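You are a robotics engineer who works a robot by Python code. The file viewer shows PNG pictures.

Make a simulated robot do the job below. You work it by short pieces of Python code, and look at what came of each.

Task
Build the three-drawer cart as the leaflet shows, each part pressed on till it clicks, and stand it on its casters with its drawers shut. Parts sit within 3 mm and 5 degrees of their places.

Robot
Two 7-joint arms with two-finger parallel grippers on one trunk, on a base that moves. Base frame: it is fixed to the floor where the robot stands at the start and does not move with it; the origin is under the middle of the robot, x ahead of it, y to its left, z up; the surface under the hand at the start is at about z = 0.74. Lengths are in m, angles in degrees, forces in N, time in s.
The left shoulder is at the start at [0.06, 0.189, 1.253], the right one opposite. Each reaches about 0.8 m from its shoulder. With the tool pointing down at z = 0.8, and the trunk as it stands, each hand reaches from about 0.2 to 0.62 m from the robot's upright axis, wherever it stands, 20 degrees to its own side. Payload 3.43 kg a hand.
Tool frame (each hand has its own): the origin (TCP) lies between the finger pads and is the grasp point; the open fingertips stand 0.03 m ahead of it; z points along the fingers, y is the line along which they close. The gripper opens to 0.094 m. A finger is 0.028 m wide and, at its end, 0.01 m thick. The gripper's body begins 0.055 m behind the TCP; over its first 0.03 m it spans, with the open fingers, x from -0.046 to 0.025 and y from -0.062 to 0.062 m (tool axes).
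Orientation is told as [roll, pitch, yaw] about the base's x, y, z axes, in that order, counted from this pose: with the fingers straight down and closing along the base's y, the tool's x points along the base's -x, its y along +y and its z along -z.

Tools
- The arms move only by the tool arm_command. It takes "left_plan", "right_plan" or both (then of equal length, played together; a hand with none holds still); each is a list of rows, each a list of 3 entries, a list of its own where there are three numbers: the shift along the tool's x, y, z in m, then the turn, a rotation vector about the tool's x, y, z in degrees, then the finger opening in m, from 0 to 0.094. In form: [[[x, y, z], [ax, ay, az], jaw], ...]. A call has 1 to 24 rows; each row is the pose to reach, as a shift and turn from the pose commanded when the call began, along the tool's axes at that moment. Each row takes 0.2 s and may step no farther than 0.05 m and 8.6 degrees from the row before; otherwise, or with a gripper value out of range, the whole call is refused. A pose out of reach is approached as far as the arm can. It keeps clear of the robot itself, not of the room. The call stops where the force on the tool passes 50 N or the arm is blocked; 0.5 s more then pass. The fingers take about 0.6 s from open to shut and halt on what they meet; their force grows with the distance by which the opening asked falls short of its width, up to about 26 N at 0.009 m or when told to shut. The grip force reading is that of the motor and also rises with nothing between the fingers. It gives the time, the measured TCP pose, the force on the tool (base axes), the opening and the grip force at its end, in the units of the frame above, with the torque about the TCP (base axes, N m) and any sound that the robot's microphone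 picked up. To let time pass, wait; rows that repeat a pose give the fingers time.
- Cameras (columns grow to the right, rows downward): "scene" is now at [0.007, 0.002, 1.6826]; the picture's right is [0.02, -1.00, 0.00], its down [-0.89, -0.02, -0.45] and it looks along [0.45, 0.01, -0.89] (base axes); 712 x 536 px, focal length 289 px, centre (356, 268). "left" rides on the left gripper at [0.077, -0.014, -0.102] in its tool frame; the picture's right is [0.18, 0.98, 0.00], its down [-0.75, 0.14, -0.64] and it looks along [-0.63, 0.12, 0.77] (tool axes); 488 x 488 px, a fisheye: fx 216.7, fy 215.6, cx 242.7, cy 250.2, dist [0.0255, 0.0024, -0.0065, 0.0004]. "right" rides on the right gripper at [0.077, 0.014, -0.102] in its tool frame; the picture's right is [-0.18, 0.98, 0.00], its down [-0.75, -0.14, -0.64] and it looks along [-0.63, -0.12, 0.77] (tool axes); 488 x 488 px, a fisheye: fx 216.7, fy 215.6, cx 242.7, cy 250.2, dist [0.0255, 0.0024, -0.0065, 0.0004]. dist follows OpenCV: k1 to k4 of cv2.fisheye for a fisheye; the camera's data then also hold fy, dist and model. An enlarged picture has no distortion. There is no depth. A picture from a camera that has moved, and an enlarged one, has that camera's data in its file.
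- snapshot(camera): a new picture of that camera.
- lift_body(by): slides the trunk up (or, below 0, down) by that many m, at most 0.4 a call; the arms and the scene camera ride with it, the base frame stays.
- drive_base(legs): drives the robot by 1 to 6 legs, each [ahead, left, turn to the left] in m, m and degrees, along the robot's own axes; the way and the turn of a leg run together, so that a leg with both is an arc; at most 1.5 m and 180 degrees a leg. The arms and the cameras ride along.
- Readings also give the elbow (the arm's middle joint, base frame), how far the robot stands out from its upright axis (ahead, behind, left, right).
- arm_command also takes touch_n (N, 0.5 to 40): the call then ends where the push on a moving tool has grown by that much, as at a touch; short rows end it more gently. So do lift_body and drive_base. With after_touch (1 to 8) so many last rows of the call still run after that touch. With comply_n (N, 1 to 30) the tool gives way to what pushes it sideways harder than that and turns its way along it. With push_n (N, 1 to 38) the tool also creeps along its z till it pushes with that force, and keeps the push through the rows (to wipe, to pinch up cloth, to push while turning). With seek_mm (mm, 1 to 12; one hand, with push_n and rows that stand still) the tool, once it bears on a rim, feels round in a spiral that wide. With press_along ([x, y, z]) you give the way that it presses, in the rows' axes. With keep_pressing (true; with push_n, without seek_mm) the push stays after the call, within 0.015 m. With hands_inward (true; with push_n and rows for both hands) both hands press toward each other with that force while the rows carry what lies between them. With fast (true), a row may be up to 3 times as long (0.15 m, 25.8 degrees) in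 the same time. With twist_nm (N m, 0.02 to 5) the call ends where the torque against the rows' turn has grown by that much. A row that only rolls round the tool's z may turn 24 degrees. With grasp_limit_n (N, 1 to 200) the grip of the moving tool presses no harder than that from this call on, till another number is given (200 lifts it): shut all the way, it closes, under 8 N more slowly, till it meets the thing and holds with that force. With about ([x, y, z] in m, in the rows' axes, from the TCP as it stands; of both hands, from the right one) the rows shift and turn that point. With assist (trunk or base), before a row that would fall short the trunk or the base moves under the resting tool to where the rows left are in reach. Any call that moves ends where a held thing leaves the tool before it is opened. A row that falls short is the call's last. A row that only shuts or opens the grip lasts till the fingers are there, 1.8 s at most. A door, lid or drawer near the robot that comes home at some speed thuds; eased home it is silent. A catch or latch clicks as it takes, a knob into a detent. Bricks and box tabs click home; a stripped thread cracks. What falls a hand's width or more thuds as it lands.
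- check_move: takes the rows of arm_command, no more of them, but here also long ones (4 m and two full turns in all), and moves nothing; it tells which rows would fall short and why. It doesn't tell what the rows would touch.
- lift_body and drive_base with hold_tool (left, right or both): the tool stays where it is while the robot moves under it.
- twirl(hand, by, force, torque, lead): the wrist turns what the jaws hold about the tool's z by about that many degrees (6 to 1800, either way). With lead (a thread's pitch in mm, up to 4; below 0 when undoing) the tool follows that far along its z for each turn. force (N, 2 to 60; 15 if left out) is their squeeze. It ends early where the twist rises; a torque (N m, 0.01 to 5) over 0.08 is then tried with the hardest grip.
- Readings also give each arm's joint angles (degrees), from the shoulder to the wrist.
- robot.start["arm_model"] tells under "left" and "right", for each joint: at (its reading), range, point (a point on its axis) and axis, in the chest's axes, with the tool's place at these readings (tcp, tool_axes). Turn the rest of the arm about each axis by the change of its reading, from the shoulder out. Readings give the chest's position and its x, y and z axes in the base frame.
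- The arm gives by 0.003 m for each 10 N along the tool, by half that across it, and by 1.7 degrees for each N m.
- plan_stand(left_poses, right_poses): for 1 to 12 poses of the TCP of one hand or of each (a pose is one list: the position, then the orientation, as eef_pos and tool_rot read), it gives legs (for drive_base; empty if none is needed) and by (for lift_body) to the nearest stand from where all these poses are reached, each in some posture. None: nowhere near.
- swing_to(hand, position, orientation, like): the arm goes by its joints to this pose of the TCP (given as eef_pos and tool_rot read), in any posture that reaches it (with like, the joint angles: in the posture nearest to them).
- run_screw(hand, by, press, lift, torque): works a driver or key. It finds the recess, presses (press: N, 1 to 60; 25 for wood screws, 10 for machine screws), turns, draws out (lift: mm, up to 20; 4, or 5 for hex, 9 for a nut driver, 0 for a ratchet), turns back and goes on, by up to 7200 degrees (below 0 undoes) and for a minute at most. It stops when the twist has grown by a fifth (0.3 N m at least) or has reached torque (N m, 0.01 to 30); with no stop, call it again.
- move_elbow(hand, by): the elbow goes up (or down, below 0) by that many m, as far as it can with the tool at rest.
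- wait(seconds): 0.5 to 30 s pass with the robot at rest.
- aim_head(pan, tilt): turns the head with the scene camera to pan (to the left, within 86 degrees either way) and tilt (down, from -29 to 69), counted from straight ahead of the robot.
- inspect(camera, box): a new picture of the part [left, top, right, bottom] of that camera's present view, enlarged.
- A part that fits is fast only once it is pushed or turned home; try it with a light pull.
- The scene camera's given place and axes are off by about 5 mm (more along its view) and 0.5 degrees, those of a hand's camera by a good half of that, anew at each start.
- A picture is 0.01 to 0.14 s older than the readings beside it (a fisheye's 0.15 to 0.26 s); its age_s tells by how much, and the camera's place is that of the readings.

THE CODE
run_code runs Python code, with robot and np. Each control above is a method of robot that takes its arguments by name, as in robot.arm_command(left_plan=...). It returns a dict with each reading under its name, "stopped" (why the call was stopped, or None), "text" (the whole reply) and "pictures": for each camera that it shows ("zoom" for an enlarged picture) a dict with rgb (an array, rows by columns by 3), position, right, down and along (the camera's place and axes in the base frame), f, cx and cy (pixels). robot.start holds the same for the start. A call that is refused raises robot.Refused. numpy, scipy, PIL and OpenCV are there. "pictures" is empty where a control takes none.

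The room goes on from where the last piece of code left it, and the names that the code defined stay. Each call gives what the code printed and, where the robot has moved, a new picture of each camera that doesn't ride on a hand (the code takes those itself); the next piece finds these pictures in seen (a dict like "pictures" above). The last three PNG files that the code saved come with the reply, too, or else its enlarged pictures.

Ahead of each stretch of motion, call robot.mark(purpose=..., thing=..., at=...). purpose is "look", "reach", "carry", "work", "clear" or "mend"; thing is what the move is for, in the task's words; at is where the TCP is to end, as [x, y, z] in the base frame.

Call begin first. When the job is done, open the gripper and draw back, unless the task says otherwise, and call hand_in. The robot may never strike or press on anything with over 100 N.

Request:
begin()

```text
The code runs in /workdir/runs/start0.
clock: 0.0
left_eef_pos: [0.2998, 0.3711, 1.0377]
left_tool_rot: [-0.1, 0.2, 0.0]
left_force: [-0.3, -0.6, 0.2]
left_ft_torque: [0.0, -0.03, 0.02]
left_width: 0.0939
left_grasp_force: 0.1
left_joint angles: [37.3, 15.0, 32.0, 114.4, 0.0, 18.7, -37.3]
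left_elbow: [0.2058, 0.2968, 1.4922]
right_eef_pos: [0.4076, -0.2767, 1.0554]
right_tool_rot: [0.0, 0.2, 0.0]
right_force: [0.8, -0.2, 0.7]
right_ft_torque: [0.06, -0.02, 0.0]
right_width: 0.0938
right_grasp_force: 0.0
right_joint angles: [14.3, 25.1, 19.3, 108.6, 0.0, 27.0, -14.3]
right_elbow: [0.2598, -0.2386, 1.4851]
trunk travel left (down, up): [-0.825, 0.165]
robot x, y, heading: [-0.0018, -0.0007, 0.1]
stands out: [0.457, 0.23, 0.433, 0.339]
chest position: [0.0017, 0.0016, 1.2535]
chest axes: [[1.0, 0.0, -0.0013], [0.0, 1.0, -0.0003], [0.0013, 0.0003, 1.0]]
head pan, tilt: [1.4, 62.9]
at 0 s; pictures: scene
```

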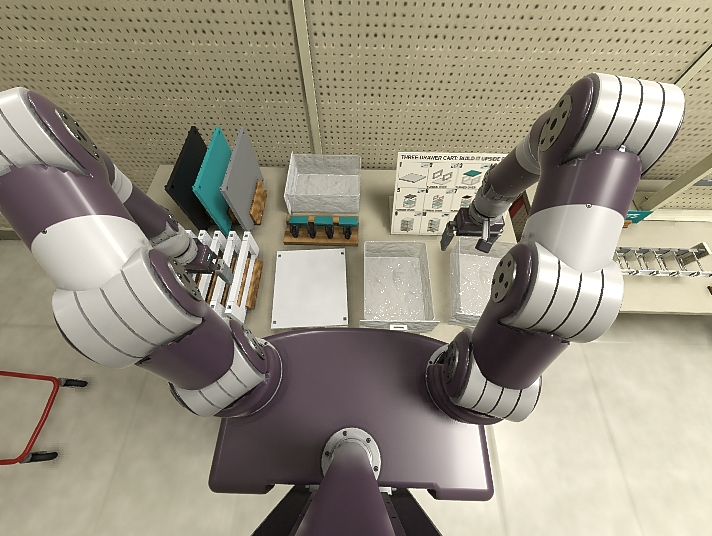

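```python
from PIL import Image
def save(p,name):
    Image.fromarray(np.asarray(p['rgb']).astype(np.uint8)).save(name)
r=robot.inspect(camera='scene',box=[385,145,505,240]);print(r['text']); save(r['pictures']['zoom'],'a.png')
r=robot.inspect(camera='scene',box=[140,110,380,340]); save(r['pictures']['zoom'],'b.png')
r=robot.inspect(camera='scene',box=[340,140,540,340]); save(r['pictures']['zoom'],'c.png')
print({k:(v if k not in ('pictures',) else list(v)) for k,v in robot.start.items()})
```

```text
5.64 times; it has an f, cx and cy of its own
{'stopped': None, 'text': 'clock: 0.0\nleft_eef_pos: [0.2998, 0.3711, 1.0377]\nleft_tool_rot: [-0.1, 0.2, 0.0]\nleft_force: [-0.3, -0.6, 0.2]\nleft_ft_torque: [0.0, -0.03, 0.02]\nleft_width: 0.0939\nleft_grasp_force: 0.1\nleft_joint angles: [37.3, 15.0, 32.0, 114.4, 0.0, 18.7, -37.3]\nleft_elbow: [0.2058, 0.2968, 1.4922]\nright_eef_pos: [0.4076, -0.2767, 1.0554]\nright_tool_rot: [0.0, 0.2, 0.0]\nright_force: [0.8, -0.2, 0.7]\nright_ft_torque: [0.06, -0.02, 0.0]\nright_width: 0.0938\nright_grasp_force: 0.0\nright_joint angles: [14.3, 25.1, 19.3, 108.6, 0.0, 27.0, -14.3]\nright_elbow: [0.2598, -0.2386, 1.4851]\ntrunk travel left (down, up): [-0.825, 0.165]\nrobot x, y, heading: [-0.0018, -0.0007, 0.1]\nstands out: [0.457, 0.23, 0.433, 0.339]\nchest position: [0.0017, 0.0016, 1.2535]\nchest axes: [[1.0, 0.0, -0.0013], [0.0, 1.0, -0.0003], [0.0013, 0.0003, 1.0]]\nhead pan, tilt: [1.4, 62.9]', 'clock': 0.0, 'left_eef_pos': [0.2998, 0.3711, 1.0377], 'left_tool_rot': [-0.1, 0.2, 0.0], 'left_force': [-0.3, -0.6, 0.2], 'left_ft_torque': [0.0, -0.03, 0.02], 'left_width': 0.0939, 'left_grasp_force': 0.1, 'left_joint angles': [37.3, 15.0, 32.0, 114.4, 0.0, 18.7, -37.3], 'left_elbow': [0.2058, 0.2968, 1.4922], 'right_eef_pos': [0.4076, -0.2767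, 1.0554], 'right_tool_rot': [0.0, 0.2, 0.0], 'right_force': [0.8, -0.2, 0.7], 'right_ft_torque': [0.06, -0.02, 0.0], 'right_width': 0.0938, 'right_grasp_force': 0.0, 'right_joint angles': [14.3, 25.1, 19.3, 108.6, 0.0, 27.0, -14.3], 'right_elbow': [0.2598, -0.2386, 1.4851], 'trunk travel left (down, up)': [-0.825, 0.165], 'robot x, y, heading': [-0.0018, -0.0007, 0.1], 'stands out': [0.457, 0.23, 0.433, 0.339], 'chest position': [0.0017, 0.0016, 1.2535], 'chest axes': [[1.0, 0.0, -0.0013], [0.0, 1.0, -0.0003], [0.0013, 0.0003, 1.0]], 'head pan, tilt': [1.4, 62.9], 'pictures': ['scene', 'right', 'left'], 'arm_model': {'left': {'at': [37.32, 14.97, 32.01, 114.36, 0.03, 18.66, -37.34], 'range': [[-129.0, 129.0], [-18.0, 155.0], [-26.0, 95.0], [2.0, 147.0], [-164.0, 164.0], [-115.0, 55.0], [-172.0, 172.0]], 'point': [[0.0585, 0.1885, -0.0995], [0.0583, 0.1885, 0.0005], [0.0908, 0.2133, 0.154], [0.2018, 0.298, 0.2371], [0.25, 0.3347, 0.1663], [0.2971, 0.3704, -0.0079], [0.2972, 0.3705, -0.0779]], 'axis': [[-0.0013, -0.0003, 1.0], [-0.6062, 0.7953, -0.0006], [-0.6062, 0.7953, -0.0006], [-0.6062, 0.7953, -0.0006], [-0.2558, -0.1943, 0.947], [-0.6066, 0.795, -0.0007], [-0.0015, -0.0003, 1.0]], 'slides': [False, False, False, False, False, False, False], 'tcp': [0.2974, 0.3705, -0.2129], 'tool_axes': [[-1.0, 0.0, -0.0015], [0.0, 1.0, 0.0003], [0.0015, 0.0003, -1.0]]}, 'right': {'at': [14.34, 25.1, 19.27, 108.61, 0.0, 27.0, -14.33], 'range': [[-129.0, 129.0], [-18.0, 155.0], [-26.0, 95.0], [2.0, 147.0], [-164.0, 164.0], [-115.0, 55.0], [-172.0, 172.0]], 'point': [[0.0585, -0.1892, -0.0996], [0.0583, -0.1892, 0.0004], [0.1234, -0.2059, 0.1443], [0.2549, -0.2396, 0.2337], [0.323, -0.2569, 0.1724], [0.4041, -0.2776, 0.0087], [0.4042, -0.2776, -0.0613]], 'axis': [[0.0013, 0.0003, -1.0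], [0.2476, 0.9689, 0.0006], [0.2476, 0.9689, 0.0006], [0.2476, 0.9689, 0.0006], [0.4413, -0.1122, -0.8903], [0.2476, 0.9689, 0.0006], [0.0015, 0.0002, -1.0]], 'slides': [False, False, False, False, False, False, False], 'tcp': [0.4045, -0.2775, -0.1963], 'tool_axes': [[-1.0, 0.0001, -0.0015], [0.0001, 1.0, 0.0002], [0.0015, 0.0002, -1.0]]}}}
at 0 s; pictures: a.png, b.png, c.png
```

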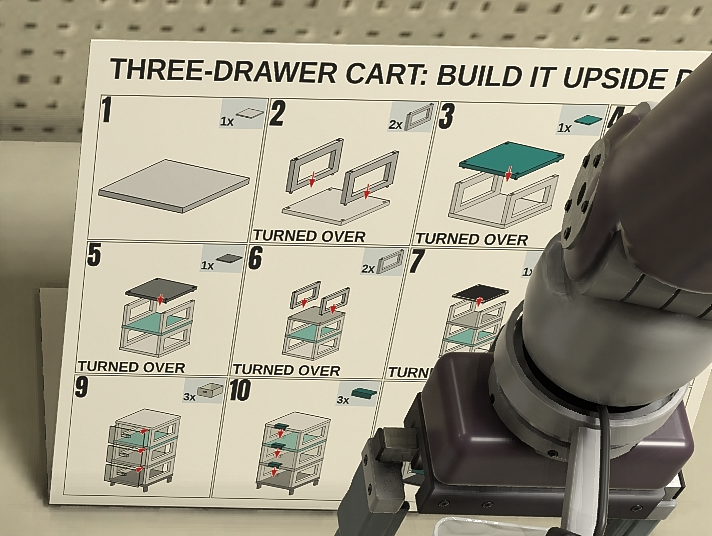

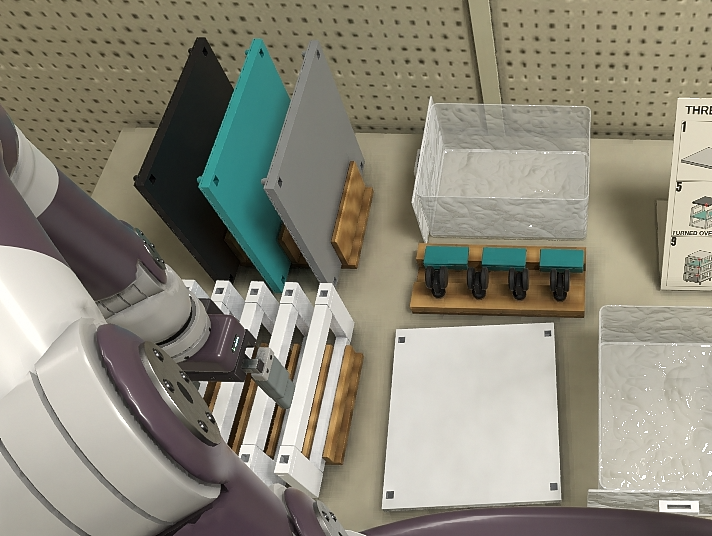

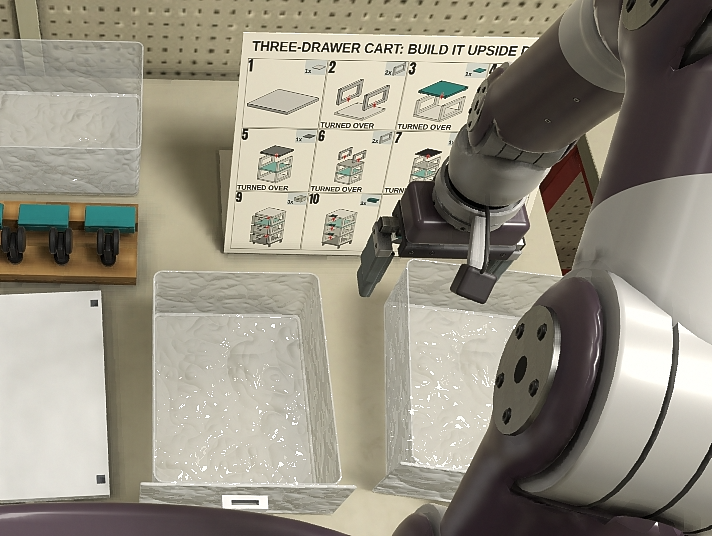

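```python
for c in ['left','right']:
    p=robot.start['pictures'][c]; save(p,c+'.png'); print({k:v for k,v in p.items() if k!='rgb'})
p=robot.start['pictures']['scene'];print({k:v for k,v in p.items() if k!='rgb'})
```

```text
{'position': array([0.2227, 0.3571, 1.1395]), 'right': array([-1.846e-01,  9.828e-01,  8.000e-04]), 'down': array([0.7541, 0.1411, 0.6413]), 'along': array([ 0.6303,  0.1189, -0.7672]), 'f': 216.7, 'cx': 242.7, 'cy': 250.2, 'fy': 215.6, 'dist': array([ 0.0255,  0.0024, -0.0065,  0.0004]), 'model': 'fisheye', 'age_s': 0.196}
{'position': array([ 0.3308, -0.2631,  1.1587]), 'right': array([ 1.838e-01,  9.830e-01, -4.000e-04]), 'down': array([ 0.7544, -0.1408,  0.6411]), 'along': array([ 0.6302, -0.1181, -0.7673]), 'f': 216.7, 'cx': 242.7, 'cy': 250.2, 'fy': 215.6, 'dist': array([ 0.0255,  0.0024, -0.0065,  0.0004]), 'model': 'fisheye', 'age_s': 0.219}
{'position': array([0.007 , 0.002 , 1.6826]), 'right': array([ 2.370e-02, -9.997e-01,  3.000e-04]), 'down': array([-0.8905, -0.0213, -0.4544]), 'along': array([ 0.4543,  0.0106, -0.8908]), 'f': 288.7, 'cx': 356.0, 'cy': 268.0, 'age_s': 0.101}
at 0 s; pictures: left.png, right.png
```

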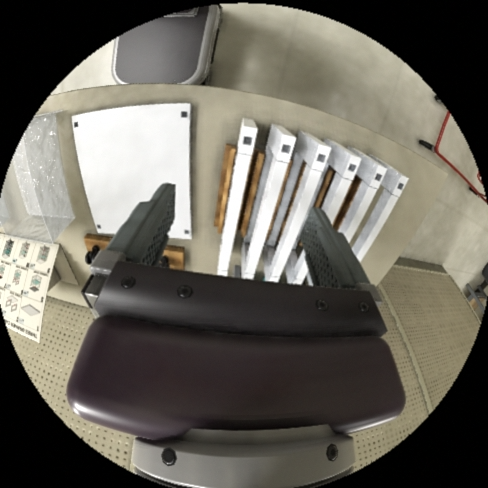

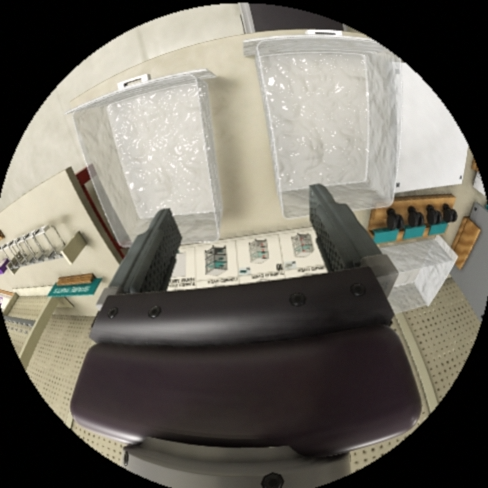

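```python
def zoom(cam,box,name):
    r=robot.inspect(camera=cam,box=box); p=r['pictures']['zoom']; save(p,name); return p
zoom('scene',[392,160,452,210],'a.png')
zoom('scene',[388,188,448,238],'b.png')
zoom('right',[150,220,340,310],'c.png')
```

```text
at 0 s; pictures: a.png, b.png, c.png
```

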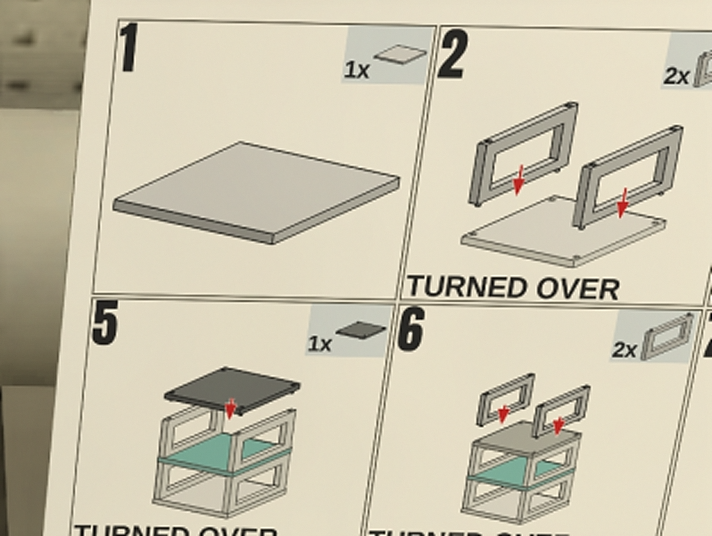

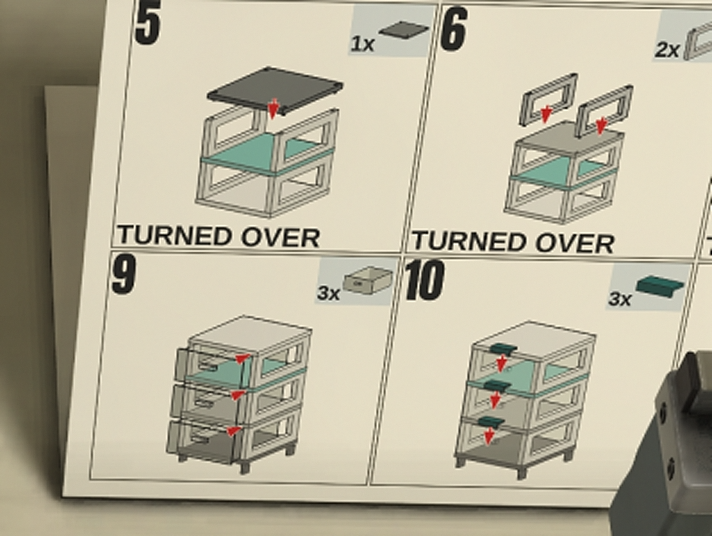

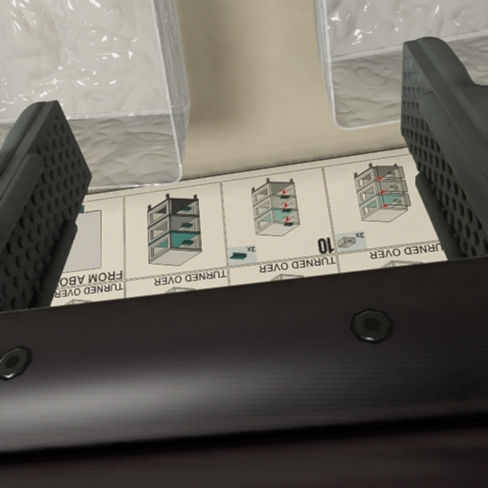

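```python
zoom('scene',[275,205,370,255],'a.png')
zoom('scene',[160,120,280,240],'b.png')
zoom('left',[200,100,430,300],'c.png')
```

```text
at 0 s; pictures: a.png, b.png, c.png
```

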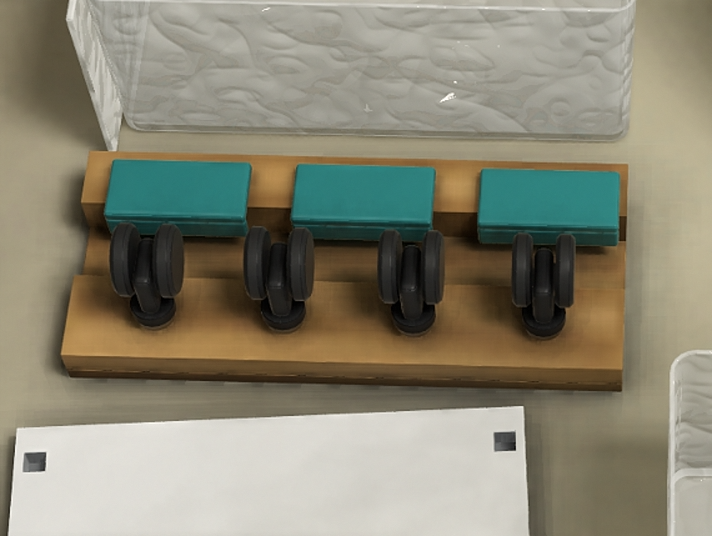

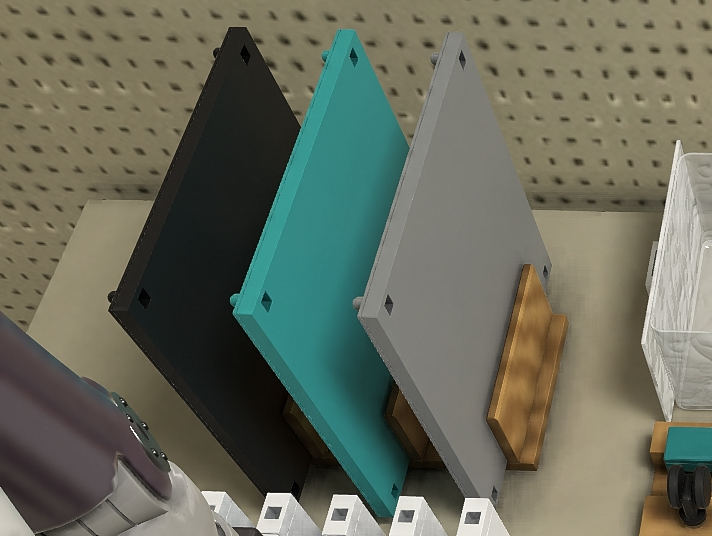

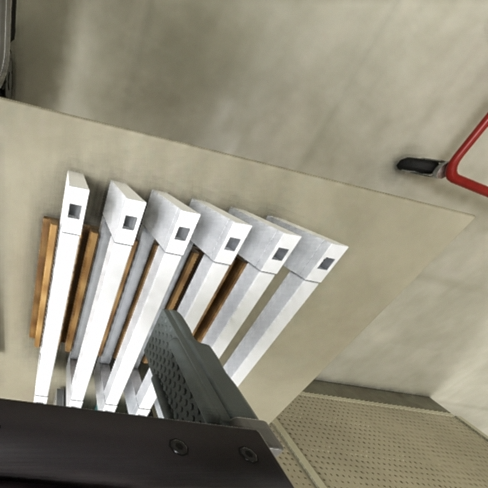

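```python
import cv2
from scipy.spatial.transform import Rotation as Rot
np.set_printoptions(precision=4,suppress=True)
def ray(p,u,v):
    if p.get('model')=='fisheye':
        K=np.array([[p['f'],0,p['cx']],[0,p['fy'],p['cy']],[0,0,1]])
        x=(u-p['cx'])/p['f'];y=(v-p['cy'])/p['fy'];td=np.hypot(x,y);t=td;k=p['dist']
        for i in range(20):
            t=td/(1+k[0]*t**2+k[1]*t**4+k[2]*t**6+k[3]*t**8)
        d=np.array([x/td*np.sin(t),y/td*np.sin(t),np.cos(t)])
    else:
        d=np.array([(u-p['cx'])/p['f'],(v-p['cy'])/p.get('fy',p['f']),1.])
    w=d[0]*np.array(p['right'])+d[1]*np.array(p['down'])+d[2]*np.array(p['along'])
    return np.array(p['position']),w/np.linalg.norm(w)
def hit(p,u,v,z,ax=2):
    o,d=ray(p,u,v);return o+d*(z-o[ax])/d[ax]
def proj(p,X):
    w=np.array(X)-p['position'];c=np.array([w@p['right'],w@p['down'],w@p['along']])
    if p.get('model')=='fisheye':
        r=np.hypot(c[0],c[1]);t=np.arctan2(r,c[2]);k=p['dist'];td=t*(1+k[0]*t**2+k[1]*t**4+k[2]*t**6+k[3]*t**8)
        return np.array([p['cx']+p['f']*td*c[0]/r,p['cy']+p['fy']*td*c[1]/r])
    return np.array([p['cx']+p['f']*c[0]/c[2],p['cy']+p.get('fy',p['f'])*c[1]/c[2]])
def tri(*obs):
    A=np.zeros((3,3));b=np.zeros(3);rs=[]
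    for p,u,v in obs:
        o,d=ray(p,u,v);M=np.eye(3)-np.outer(d,d);A+=M;b+=M@o;rs.append((o,M))
    X=np.linalg.solve(A,b)
    return X,[round(float(np.linalg.norm(M@(X-o))),4) for o,M in rs]
ZS1=zoom('scene',[262,240,362,335],'a.png')
ZL1=zoom('left',[60,90,210,280],'b.png')
ZS2=zoom('scene',[180,220,280,330],'c.png')
for z in (ZS1,ZL1,ZS2): print({k:v for k,v in z.items() if k!='rgb'},z['rgb'].shape)
```

```text
{'position': array([0.007 , 0.002 , 1.6826]), 'right': array([ 0.0237, -0.9997,  0.0003]), 'down': array([-0.8905, -0.0213, -0.4544]), 'along': array([ 0.4543,  0.0106, -0.8908]), 'f': 1628.8, 'cx': 604.3, 'cy': 158.0, 'age_s': 0.101} (536, 712, 3)
{'position': array([0.2227, 0.3571, 1.1395]), 'right': array([-0.1846,  0.9828,  0.0008]), 'down': array([0.7541, 0.1411, 0.6413]), 'along': array([ 0.6303,  0.1189, -0.7672]), 'f': 331.4, 'cx': 512.1, 'cy': 428.0, 'age_s': 0.196} (488, 488, 3)
{'position': array([0.007 , 0.002 , 1.6826]), 'right': array([ 0.0237, -0.9997,  0.0003]), 'down': array([-0.8905, -0.0213, -0.4544]), 'along': array([ 0.4543,  0.0106, -0.8908]), 'f': 1406.7, 'cx': 970.0, 'cy': 233.9, 'age_s': 0.101} (536, 712, 3)
at 0 s; pictures: a.png, b.png, c.png
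```

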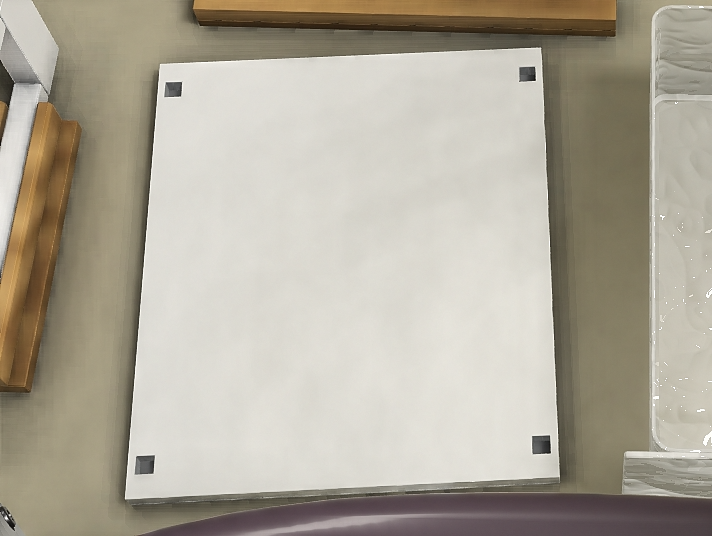

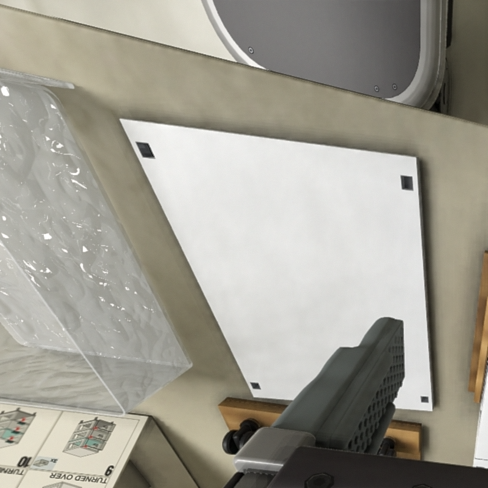

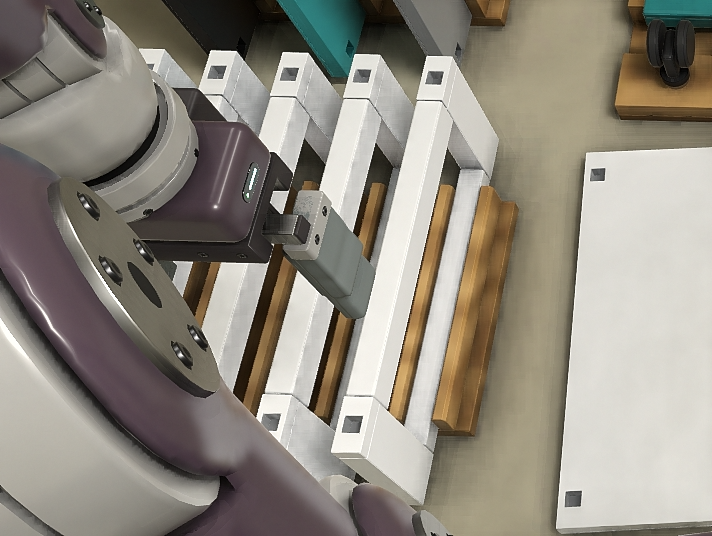

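```python
print('holes')
for s,l in [((173.5,89),(425,399.5)),((527.5,74),(255.5,386)),((541.5,444.5),(145.5,150)),((145,464.5),(407,183))]:
    print(tri((ZS1,*s),(ZL1,*l)), hit(ZS1,*s,0.752))
print('corners')
for s,l in [((160,64),(432,411)),((541,47.5),(254,396)),((559.5,478),(120,119)),((125,499),(416,157))]:
    print(tri((ZS1,*s),(ZL1,*l)), hit(ZS1,*s,0.752))
ZL2=zoom('left',[215,105,345,235],'b.png')
ZL3=zoom('left',[200,190,330,320],'c.png')
```

```text
holes
(array([0.5111, 0.2894, 0.7643]), [0.007, 0.007]) [0.5256 0.2966 0.752 ]
(array([0.5304, 0.063 , 0.7623]), [0.0054, 0.0054]) [0.5425 0.0651 0.752 ]
(array([0.2837, 0.0453, 0.7664]), [0.0033, 0.0033]) [0.2915 0.0455 0.752 ]
(array([0.2635, 0.2698, 0.7788]), [0.0028, 0.0028]) [0.2739 0.277  0.752 ]
corners
(array([0.5288, 0.3001, 0.7653]), [0.0072, 0.0072]) [0.5443 0.3082 0.752 ]
(array([0.5506, 0.0549, 0.7609]), [0.0063, 0.0063]) [0.563  0.0571 0.752 ]
(array([0.2651, 0.0342, 0.7655]), [0.0026, 0.0026]) [0.2716 0.0342 0.752 ]
(array([0.2436, 0.2778, 0.7798]), [0.0024, 0.0024]) [0.2532 0.2854 0.752 ]
at 0 s; pictures: b.png, c.png
```

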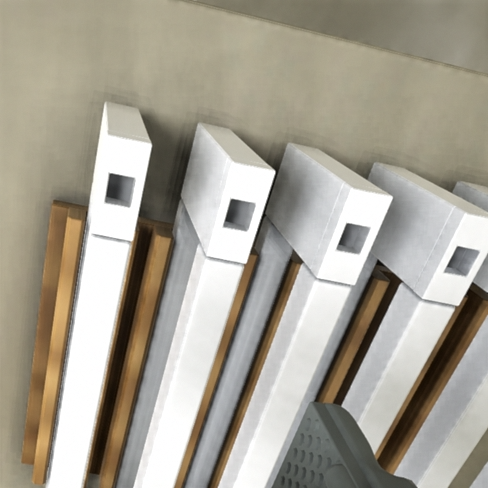

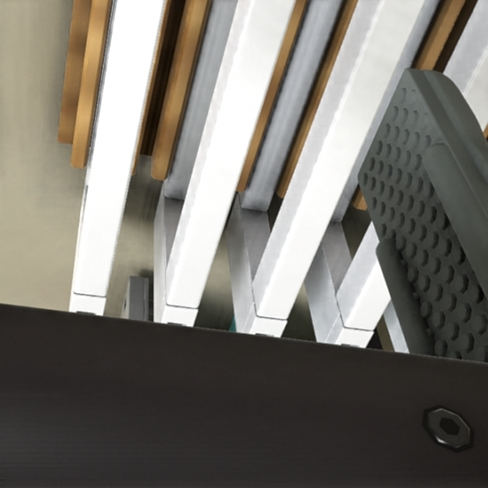

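```python
import os
from scipy import ndimage as ndi
FULL={}
def full(cam):
    FULL[cam]=robot.snapshot(camera=cam)['pictures'][cam]; return FULL[cam]
def look(cam,X,k=6,name=None):
    p=FULL[cam];u,v=proj(p,X);H,W=p['rgb'].shape[:2];hw,hh=W/k/2,H/k/2
    u=np.clip(u,hw,W-hw);v=np.clip(v,hh,H-hh)
    z=robot.inspect(camera=cam,box=[int(round(u-hw)),int(round(v-hh)),int(round(u+hw)),int(round(v+hh))])['pictures']['zoom']
    if name: save(z,name)
    return z
def montage(ims,name,cols=3):
    ims=[np.asarray(i['rgb'] if isinstance(i,dict) else i).astype(np.uint8) for i in ims]
    h=max(i.shape[0] for i in ims);w=max(i.shape[1] for i in ims);rows=(len(ims)+cols-1)//cols
    M=np.zeros((rows*h,min(cols,len(ims))*w,3),np.uint8)
    for k,i in enumerate(ims): M[(k//cols)*h:(k//cols)*h+i.shape[0],(k%cols)*w:(k%cols)*w+i.shape[1]]=i
    Image.fromarray(M).save(name)
for c in ('scene','left','right'): full(c)
H0=[np.array(x) for x in ([.525,.296,.752],[.5425,.065,.752],[.2915,.0455,.752],[.274,.277,.752])]
zl=[look('left',h) for h in H0]; zr=[look('right',h) for h in H0[1:3]]
montage(zl+zr,'a.png')
zoom('scene',[185,120,265,180],'b.png');zoom('scene',[160,170,260,245],'c.png')
```

```text
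at 0 s; pictures: a.png, b.png, c.png
```

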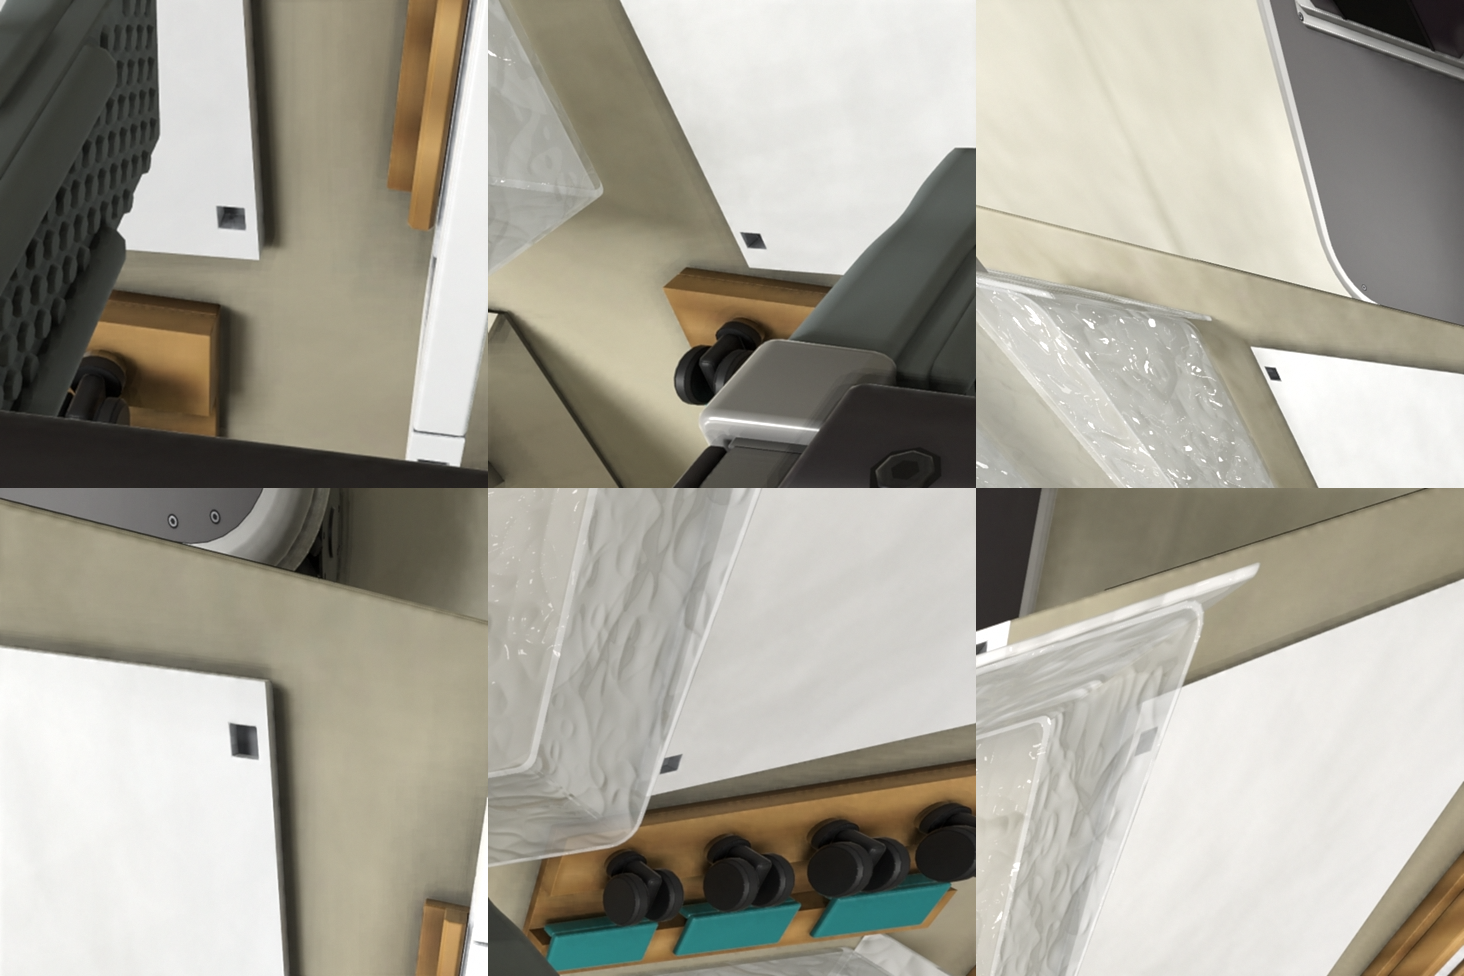

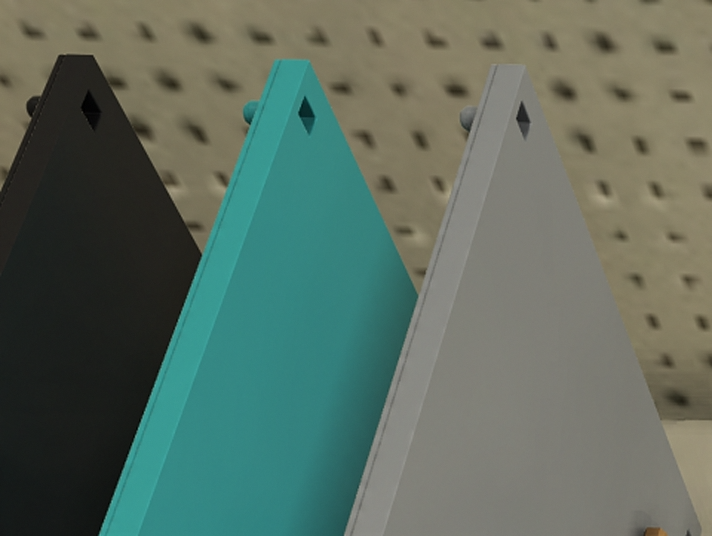

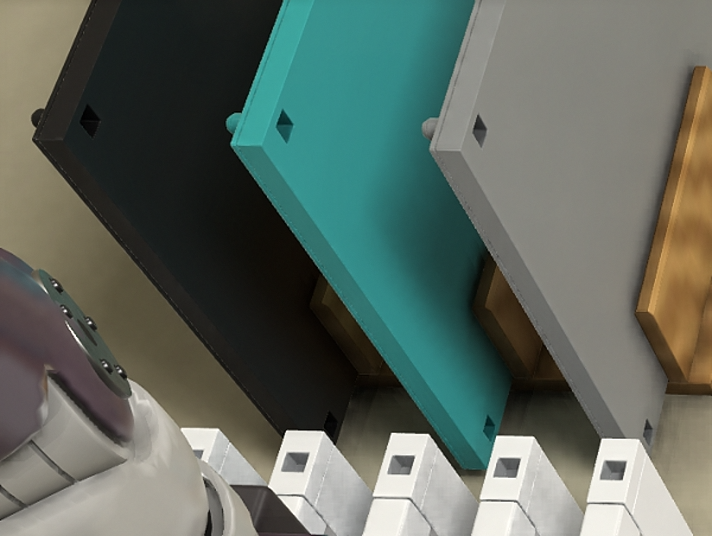

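```python
def blob(p,u,v,r=22,frac=0.5,show=None):
    g=np.asarray(p['rgb']).astype(float).mean(2);H,W=g.shape
    u0,v0=int(max(0,u-r)),int(max(0,v-r));s=g[v0:int(min(H,v+r+1)),u0:int(min(W,u+r+1))]
    s=cv2.resize(s,None,fx=4,fy=4,interpolation=cv2.INTER_CUBIC)
    bg=np.percentile(s,70);ci=(int((v-v0+.5)*4),int((u-u0+.5)*4))
    fg=np.percentile(s[max(0,ci[0]-12):ci[0]+12,max(0,ci[1]-12):ci[1]+12],60)
    m=s<fg+(bg-fg)*frac;lab,n=ndi.label(m);l=lab[ci]
    if l==0: return None
    mm=ndi.binary_fill_holes(lab==l);yy,xx=np.nonzero(mm)
    # pixel coordinates with the corner of the picture at (0,0)
    return np.array([u0+(xx.mean()+.5)/4,v0+(yy.mean()+.5)/4]),mm.sum()/16
OBS=[]
def meta(p): return {k:v for k,v in p.items() if k!='rgb'}
def add(cam,p,pid,u,v,auto=True,w=1,**kw):
    if auto:
        b=blob(p,u,v,**kw)
        if b is None: print('no blob',pid);return
        print(cam,pid,np.round(b[0],1),'area',b[1],'moved',np.round(b[0]-[u,v],1));u,v=b[0]
    OBS.append((cam,meta(p),pid,u,v,w))
for i,s in enumerate([(173.5,89),(527.5,74),(541.5,444.5),(145,464.5)]): add('scene',ZS1,'B%d'%i,*s,r=14)
for i,s in enumerate([(231,217),(753-488,241),(1273-976,373),(243,741-488)]): add('left',zl[i],'B%d'%i,*s,r=(22,13,11,26)[i])
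add('right',zr[0],'B1',671-488,763-488,r=14); add('right',zr[1],'B2',1146-976,742-488,auto=False,w=.5)
add('scene',ZS2,'F0n',352,423,r=14);add('scene',ZS2,'F1n',272,422,r=13)
for i,s in enumerate([(435,77),(362,76),(290,74),(216,72)]): add('scene',ZS2,'F%df'%i,*s,r=12)
for i,s in enumerate([(119,190),(239,214),(353,238),(461,261)]): add('left',ZL2,'F%dn'%i,*s,r=22)
zs=look('scene',[.29,-.1,.8],name='a.png');zs2=look('scene',[.3,-.4,.8],name='b.png')
za=zoom('right',[230,15,400,100],'c1.png');zb=zoom('right',[60,55,230,140],'c2.png');montage([za,zb],'c.png')
```

```text
scene B0 [173.4  89.5] area 244.125 moved [-0.1  0.5]
scene B1 [527.5  74.2] area 230.1875 moved [-0.   0.2]
scene B2 [541.4 444.9] area 328.0625 moved [-0.1  0.4]
scene B3 [144.9 465. ] area 342.5 moved [-0.1  0.5]
left B0 [231.3 217.9] area 576.0625 moved [0.3 0.9]
left B1 [265.6 240.6] area 281.1875 moved [ 0.6 -0.4]
left B2 [297.  373.8] area 135.1875 moved [0.  0.8]
left B3 [244.1 253.1] area 844.8125 moved [1.1 0.1]
right B1 [182.7 276.3] area 262.6875 moved [-0.3  1.3]
scene F0n [352.4 424.4] area 310.3125 moved [0.4 1.4]
scene F1n [269.  424.2] area 372.125 moved [-3.   2.2]
scene F0f [434.7  77.8] area 202.5 moved [-0.3  0.8]
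scene F1f [362.1  76.1] area 206.1875 moved [0.1 0.1]
scene F2f [289.5  74.3] area 204.375 moved [-0.5  0.3]
scene F3f [217.   72.3] area 206.4375 moved [1.  0.3]
left F0n [119.3 190. ] area 741.5 moved [0.3 0. ]
left F1n [239.1 215. ] area 739.8125 moved [0.1 1. ]
left F2n [353.  238.6] area 696.75 moved [-0.   0.6]
left F3n [461.6 261.2] area 640.1875 moved [0.6 0.2]
at 0 s; pictures: c1.png, c2.png, c.png
```

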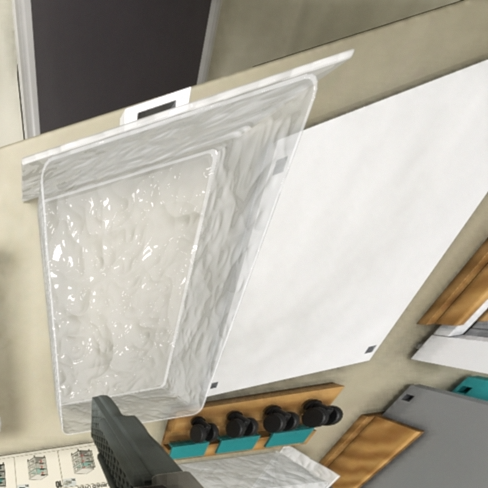

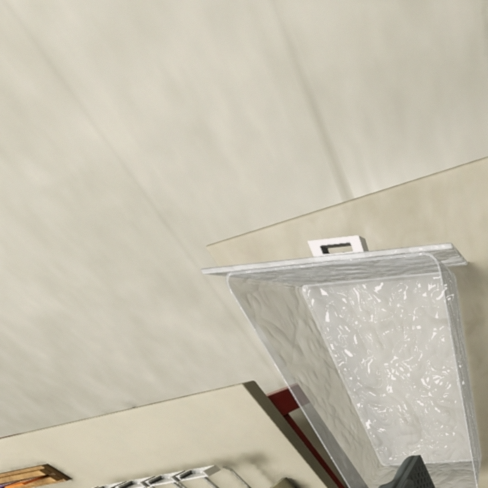

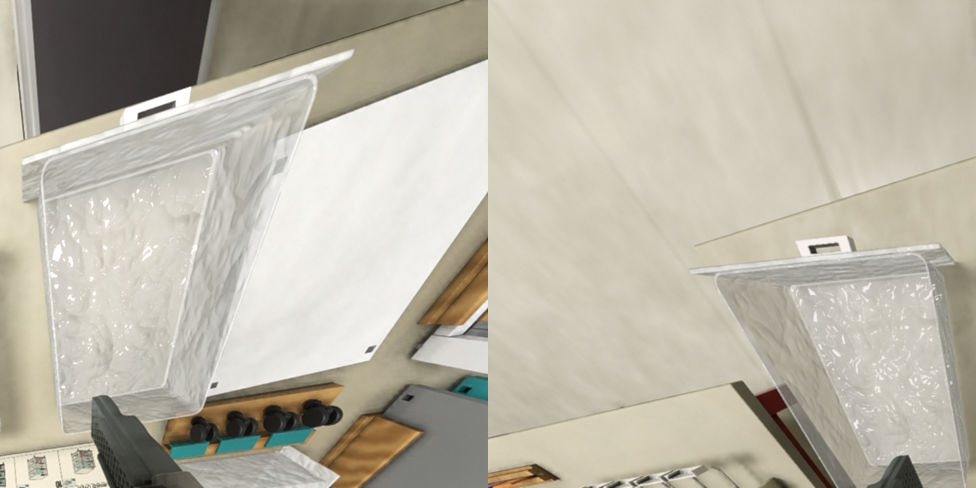

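```python
from scipy.optimize import least_squares
OBS=[o for o in OBS if not(o[0]=='scene' and o[2]=='F1n')]
add('scene',ZS2,'F1n',271.5,423,auto=False)
add('right',za,'B0',370,349.5,r=8)
add('right',za,'Gln',409,398,auto=False,w=.5)
ZS3=zoom('scene',[160,120,280,240],'b.png')
add('scene',ZS3,'Gln',495,495,auto=False,w=.5)
CAL={c:np.zeros(6) for c in ('scene','left','right')}
def corr(p,cam,cal=None):
    c=(cal or CAL)[cam];R=np.array([p['right'],p['down'],p['along']]).T
    U,_,Vt=np.linalg.svd(R);R=U@Vt
    R2=R@Rot.from_rotvec(c[:3]).as_matrix();q=dict(p);q['position']=np.array(p['position'])+R@c[3:]
    q['right'],q['down'],q['along']=R2.T;return q
PTS={};EXTRA=[]
def bundle(verbose=True):
    ids=sorted({o[2] for o in OBS if sum(1 for k in OBS if k[2]==o[2])>1})
    ob=[o for o in OBS if o[2] in ids];cams=list(CAL)
    x0=np.concatenate([CAL[c] for c in cams]+[tri(*[(corr(o[1],o[0]),o[3],o[4]) for o in ob if o[2]==i])[0] for i in ids])
    sig={'scene':np.r_[[np.radians(.4)]*3,.004,.004,.007],'left':np.r_[[np.radians(.25)]*3,.002,.002,.003],'right':np.r_[[np.radians(.25)]*3,.002,.002,.003]}
    def f(x,rep=False):
        cal={c:x[6*k:6*k+6] for k,c in enumerate(cams)};P={i:x[18+3*k:21+3*k] for k,i in enumerate(ids)};r=[]
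        for cam,p,i,u,v,w in ob:
            q=corr(p,cam,cal);o,d=ray(q,u,v);e=P[i]-o;dist=np.linalg.norm(e);e=e-d*(e@d)
            if rep: print(cam,i,np.round(e*1000,1))
            r+=list(e*w/(0.0003+dist*0.0004))
        for c in cams: r+=list(cal[c]/sig[c])
        for g in EXTRA: r+=list(g(P))
        return np.array(r)
    s=least_squares(f,x0,x_scale=1e-3,loss='soft_l1',f_scale=2.0)
    for k,c in enumerate(cams): CAL[c]=s.x[6*k:6*k+6];print(c,np.degrees(CAL[c][:3]),CAL[c][3:]*1000)
    for k,i in enumerate(ids): PTS[i]=s.x[18+3*k:21+3*k];print(i,PTS[i])
    if verbose: f(s.x,True)
    print('cost',s.cost)
EXTRA.append(lambda P:[(P['B%d'%i][2]-P['B0'][2])/.0002 for i in (1,2,3)]+[(P['F0n'][2]-P['F1n'][2])/.0005])
bundle()
B=[PTS['B%d'%i] for i in range(4)];print([np.linalg.norm(B[i]-B[(i+1)%4]) for i in range(4)],np.linalg.norm(B[0]-B[2]),np.linalg.norm(B[1]-B[3]))
```

```text
right B0 [370.4 349.5] area 44.625 moved [ 0.4 -0. ]
scene [-0.282   0.3652 -0.2557] [ 2.5383  2.3971 -0.6005]
left [-0.2023 -0.1562  0.1594] [ 0.1895  1.5639 -1.4241]
right [ 0.0441 -0.0549 -0.4386] [ 0.2663 -0.9484  1.8332]
B0 [0.5131 0.2845 0.7554]
B1 [0.5315 0.0554 0.7554]
B2 [0.2828 0.0357 0.7554]
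B3 [0.2646 0.265  0.7555]
F0n [0.2753 0.3733 0.8671]
F1n [0.2753 0.4227 0.8671]
Gln [0.6134 0.4047 0.766 ]
scene B0 [-0.2  0.  -0.1]
scene B1 [-0.  0. -0.]
scene B2 [0. 0. 0.]
scene B3 [ 0.1 -0.3 -0.1]
left B0 [0.2 0.  0.1]
left B1 [-0.1 -0.1 -0. ]
left B2 [-0.1 -0.   0. ]
left B3 [-0.   0.1 -0. ]
right B1 [0.1 0.  0.1]
right B2 [0.3 0.1 0. ]
scene F0n [-0.2 -0.1 -0.1]
left F0n [0.1 0.  0. ]
left F1n [-0.  -0.1 -0. ]
scene F1n [0.1 0.2 0.1]
right B0 [-0.1 -0.1 -0.1]
right Gln [-0.4  0.  -0.3]
scene Gln [ 0.6 -0.   0.4]
cost 4.828575018669073
[np.float64(0.22986642393643666), np.float64(0.24954385343278168), np.float64(0.22995494686567572), np.float64(0.24933283901286699)] 0.33905316729884094 0.3394108825201201
at 0 s; pictures: b.png
```

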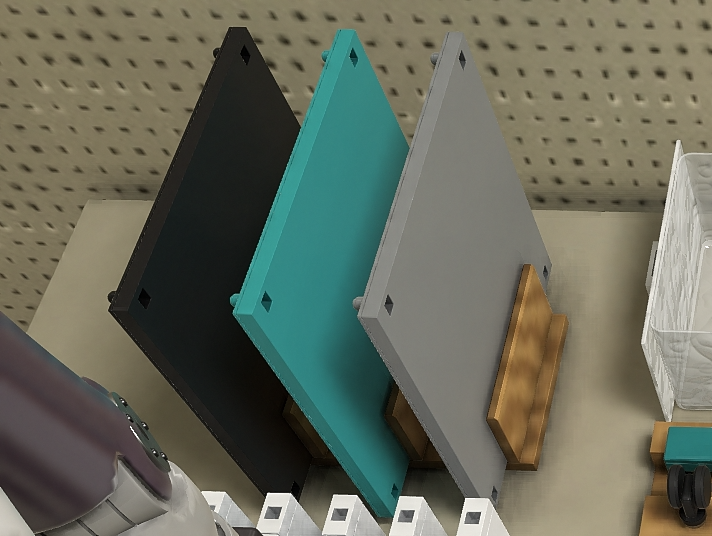

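```python
S=lambda p:corr(p,'scene');L=lambda p:corr(p,'left');Rr=lambda p:corr(p,'right')
z3=S(ZS3)
print('grey sockets',[hit(z3,*s,.4047,1) for s in [(495,495),(389.5,303),(462,58),(546,272)]])
print('grey corners',[hit(z3,*s,.4047,1) for s in [(378,318),(463,32),(552,268)]])
zt=hit(z3,378,318,.4047,1)[2]
print('top corners',[hit(z3,*s,zt) for s in [(378,318),(359,317),(463,32),(449,32),(253,315),(233,314),(354,30),(338,30),(129,311),(108,310),(246,28),(230,28)]])
z2=S(ZS2)
print('frames far',[hit(z2,*s,.8671) for s in [(434.7,77.8),(362.1,76.1),(289.5,74.3),(217,72.3)]])
print('frame0 corners',[hit(z2,*s,.8671) for s in [(426,57),(452,57),(443,100),(416,99),(343,398),(372,398),(362,453),(331,452)]])
print('frame0 side',[hit(z2,*s,.364,1) for s in [(452,57),(499,141),(362,453),(422,505),(443,100),(449,150),(487,185)]])
l2=L(ZL2)
print('frames near',[hit(l2,*s,.8671) for s in [(119.3,190),(239.1,215),(353,238.6),(461.6,261.2)]])
print('corners',[hit(l2,*s,.8671) for s in [(108,135),(152,144),(133,240),(89,233)]])
z1=S(ZS1)
print('board',[hit(z1,*s,.7554) for s in [(160,64),(541,47.5),(559.5,478),(125,499)]])
zz=look('right',[.5,.37,.8],k=6,name='a.png');zz2=look('right',[.72,.41,.88],k=4,name='b.png');zz3=look('scene',[.45,.37,.8],k=6,name='c.png')
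```

```text
grey sockets [array([0.6128, 0.4047, 0.7656]), array([0.6149, 0.4047, 0.9966]), array([0.8634, 0.4047, 0.9958]), array([0.864 , 0.4047, 0.7642])]
grey corners [array([0.5943, 0.4047, 1.0047]), array([0.882 , 0.4047, 1.0044]), array([0.8794, 0.4047, 0.7533])]
top corners [array([0.5943, 0.4047, 1.0047]), array([0.5948, 0.4177, 1.0047]), array([0.8817, 0.4046, 1.0047]), array([0.8813, 0.4154, 1.0047]), array([0.5943, 0.4894, 1.0047]), array([0.5947, 0.5031, 1.0047]), array([0.881 , 0.4892, 1.0047]), array([0.8805, 0.5016, 1.0047]), array([0.5951, 0.5738, 1.0047]), array([0.5955, 0.5882, 1.0047]), array([0.8803, 0.5731, 1.0047]), array([0.8799, 0.5855, 1.0047])]
frames far [array([0.5245, 0.3725, 0.8671]), array([0.5243, 0.4223, 0.8671]), array([0.5243, 0.4721, 0.8671]), array([0.5244, 0.5219, 0.8671])]
frame0 corners [array([0.5412, 0.3818, 0.8671]), array([0.5417, 0.3639, 0.8671]), array([0.5068, 0.3634, 0.8671]), array([0.5071, 0.3818, 0.8671]), array([0.2922, 0.3829, 0.8671]), array([0.2927, 0.3653, 0.8671]), array([0.2578, 0.3638, 0.8671]), array([0.258 , 0.3824, 0.8671])]
frame0 side [array([0.5419, 0.364 , 0.8669]), array([0.5408, 0.364 , 0.7548]), array([0.258 , 0.364 , 0.8666]), array([0.2565, 0.364 , 0.7598]), array([0.5077, 0.364 , 0.8657]), array([0.484, 0.364, 0.839]), array([0.4995, 0.364 , 0.7605])]
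frames near [array([0.2752, 0.3733, 0.8671]), array([0.2753, 0.4228, 0.8671]), array([0.2753, 0.4721, 0.8671]), array([0.2754, 0.5212, 0.8671])]
corners [array([0.2578, 0.3654, 0.8671]), array([0.2577, 0.3824, 0.8671]), array([0.2923, 0.3825, 0.8671]), array([0.293 , 0.3641, 0.8671])]
board [array([0.5322, 0.296 , 0.7554]), array([0.552 , 0.0474, 0.7554]), array([0.2633, 0.0244, 0.7554]), array([0.2443, 0.2736, 0.7554])]
at 0 s; pictures: a.png, b.png, c.png
```

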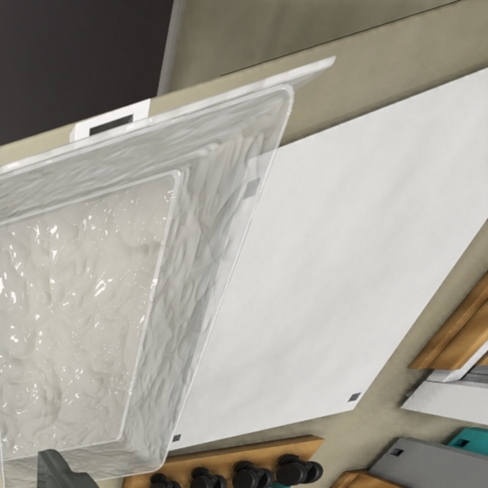

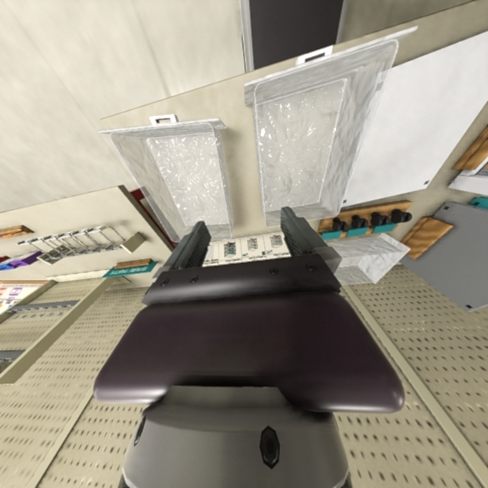

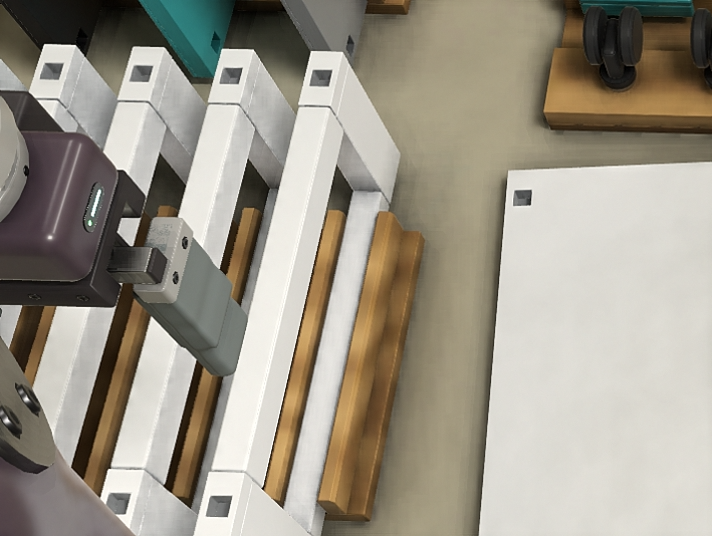

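```python
R0=np.diag([-1.,1,-1])
def RPY(r,p,y): return Rot.from_euler('xyz',[r,p,y],degrees=True).as_matrix()@R0
def rpy(R): return Rot.from_matrix(R@R0.T).as_euler('xyz',degrees=True)
def rv(v): return Rot.from_rotvec(np.radians(v)).as_matrix()
ST=dict(robot.start)
def upd(r):
    for k,v in r.items():
        if k not in('pictures',): ST[k]=v
    return r
def pose(h): return np.array(ST[h+'_eef_pos']),RPY(*ST[h+'_tool_rot'])
p,R=pose('left');print(R.T@(FULL['left']['position']-p))
zf=zoom('left',[270,190,390,310],'a.png');zg=zoom('left',[85,170,205,290],'b.png');zh=zoom('scene',[430,200,510,260],'c.png')
print(meta(zf))
```

```text
[ 0.0775 -0.0142 -0.1015]
{'position': array([0.2227, 0.3571, 1.1395]), 'right': array([-0.1846,  0.9828,  0.0008]), 'down': array([0.7541, 0.1411, 0.6413]), 'along': array([ 0.6303,  0.1189, -0.7672]), 'f': 703.7, 'cx': -89.1, 'cy': 244.6, 'age_s': 0.196}
at 0 s; pictures: a.png, b.png, c.png
```

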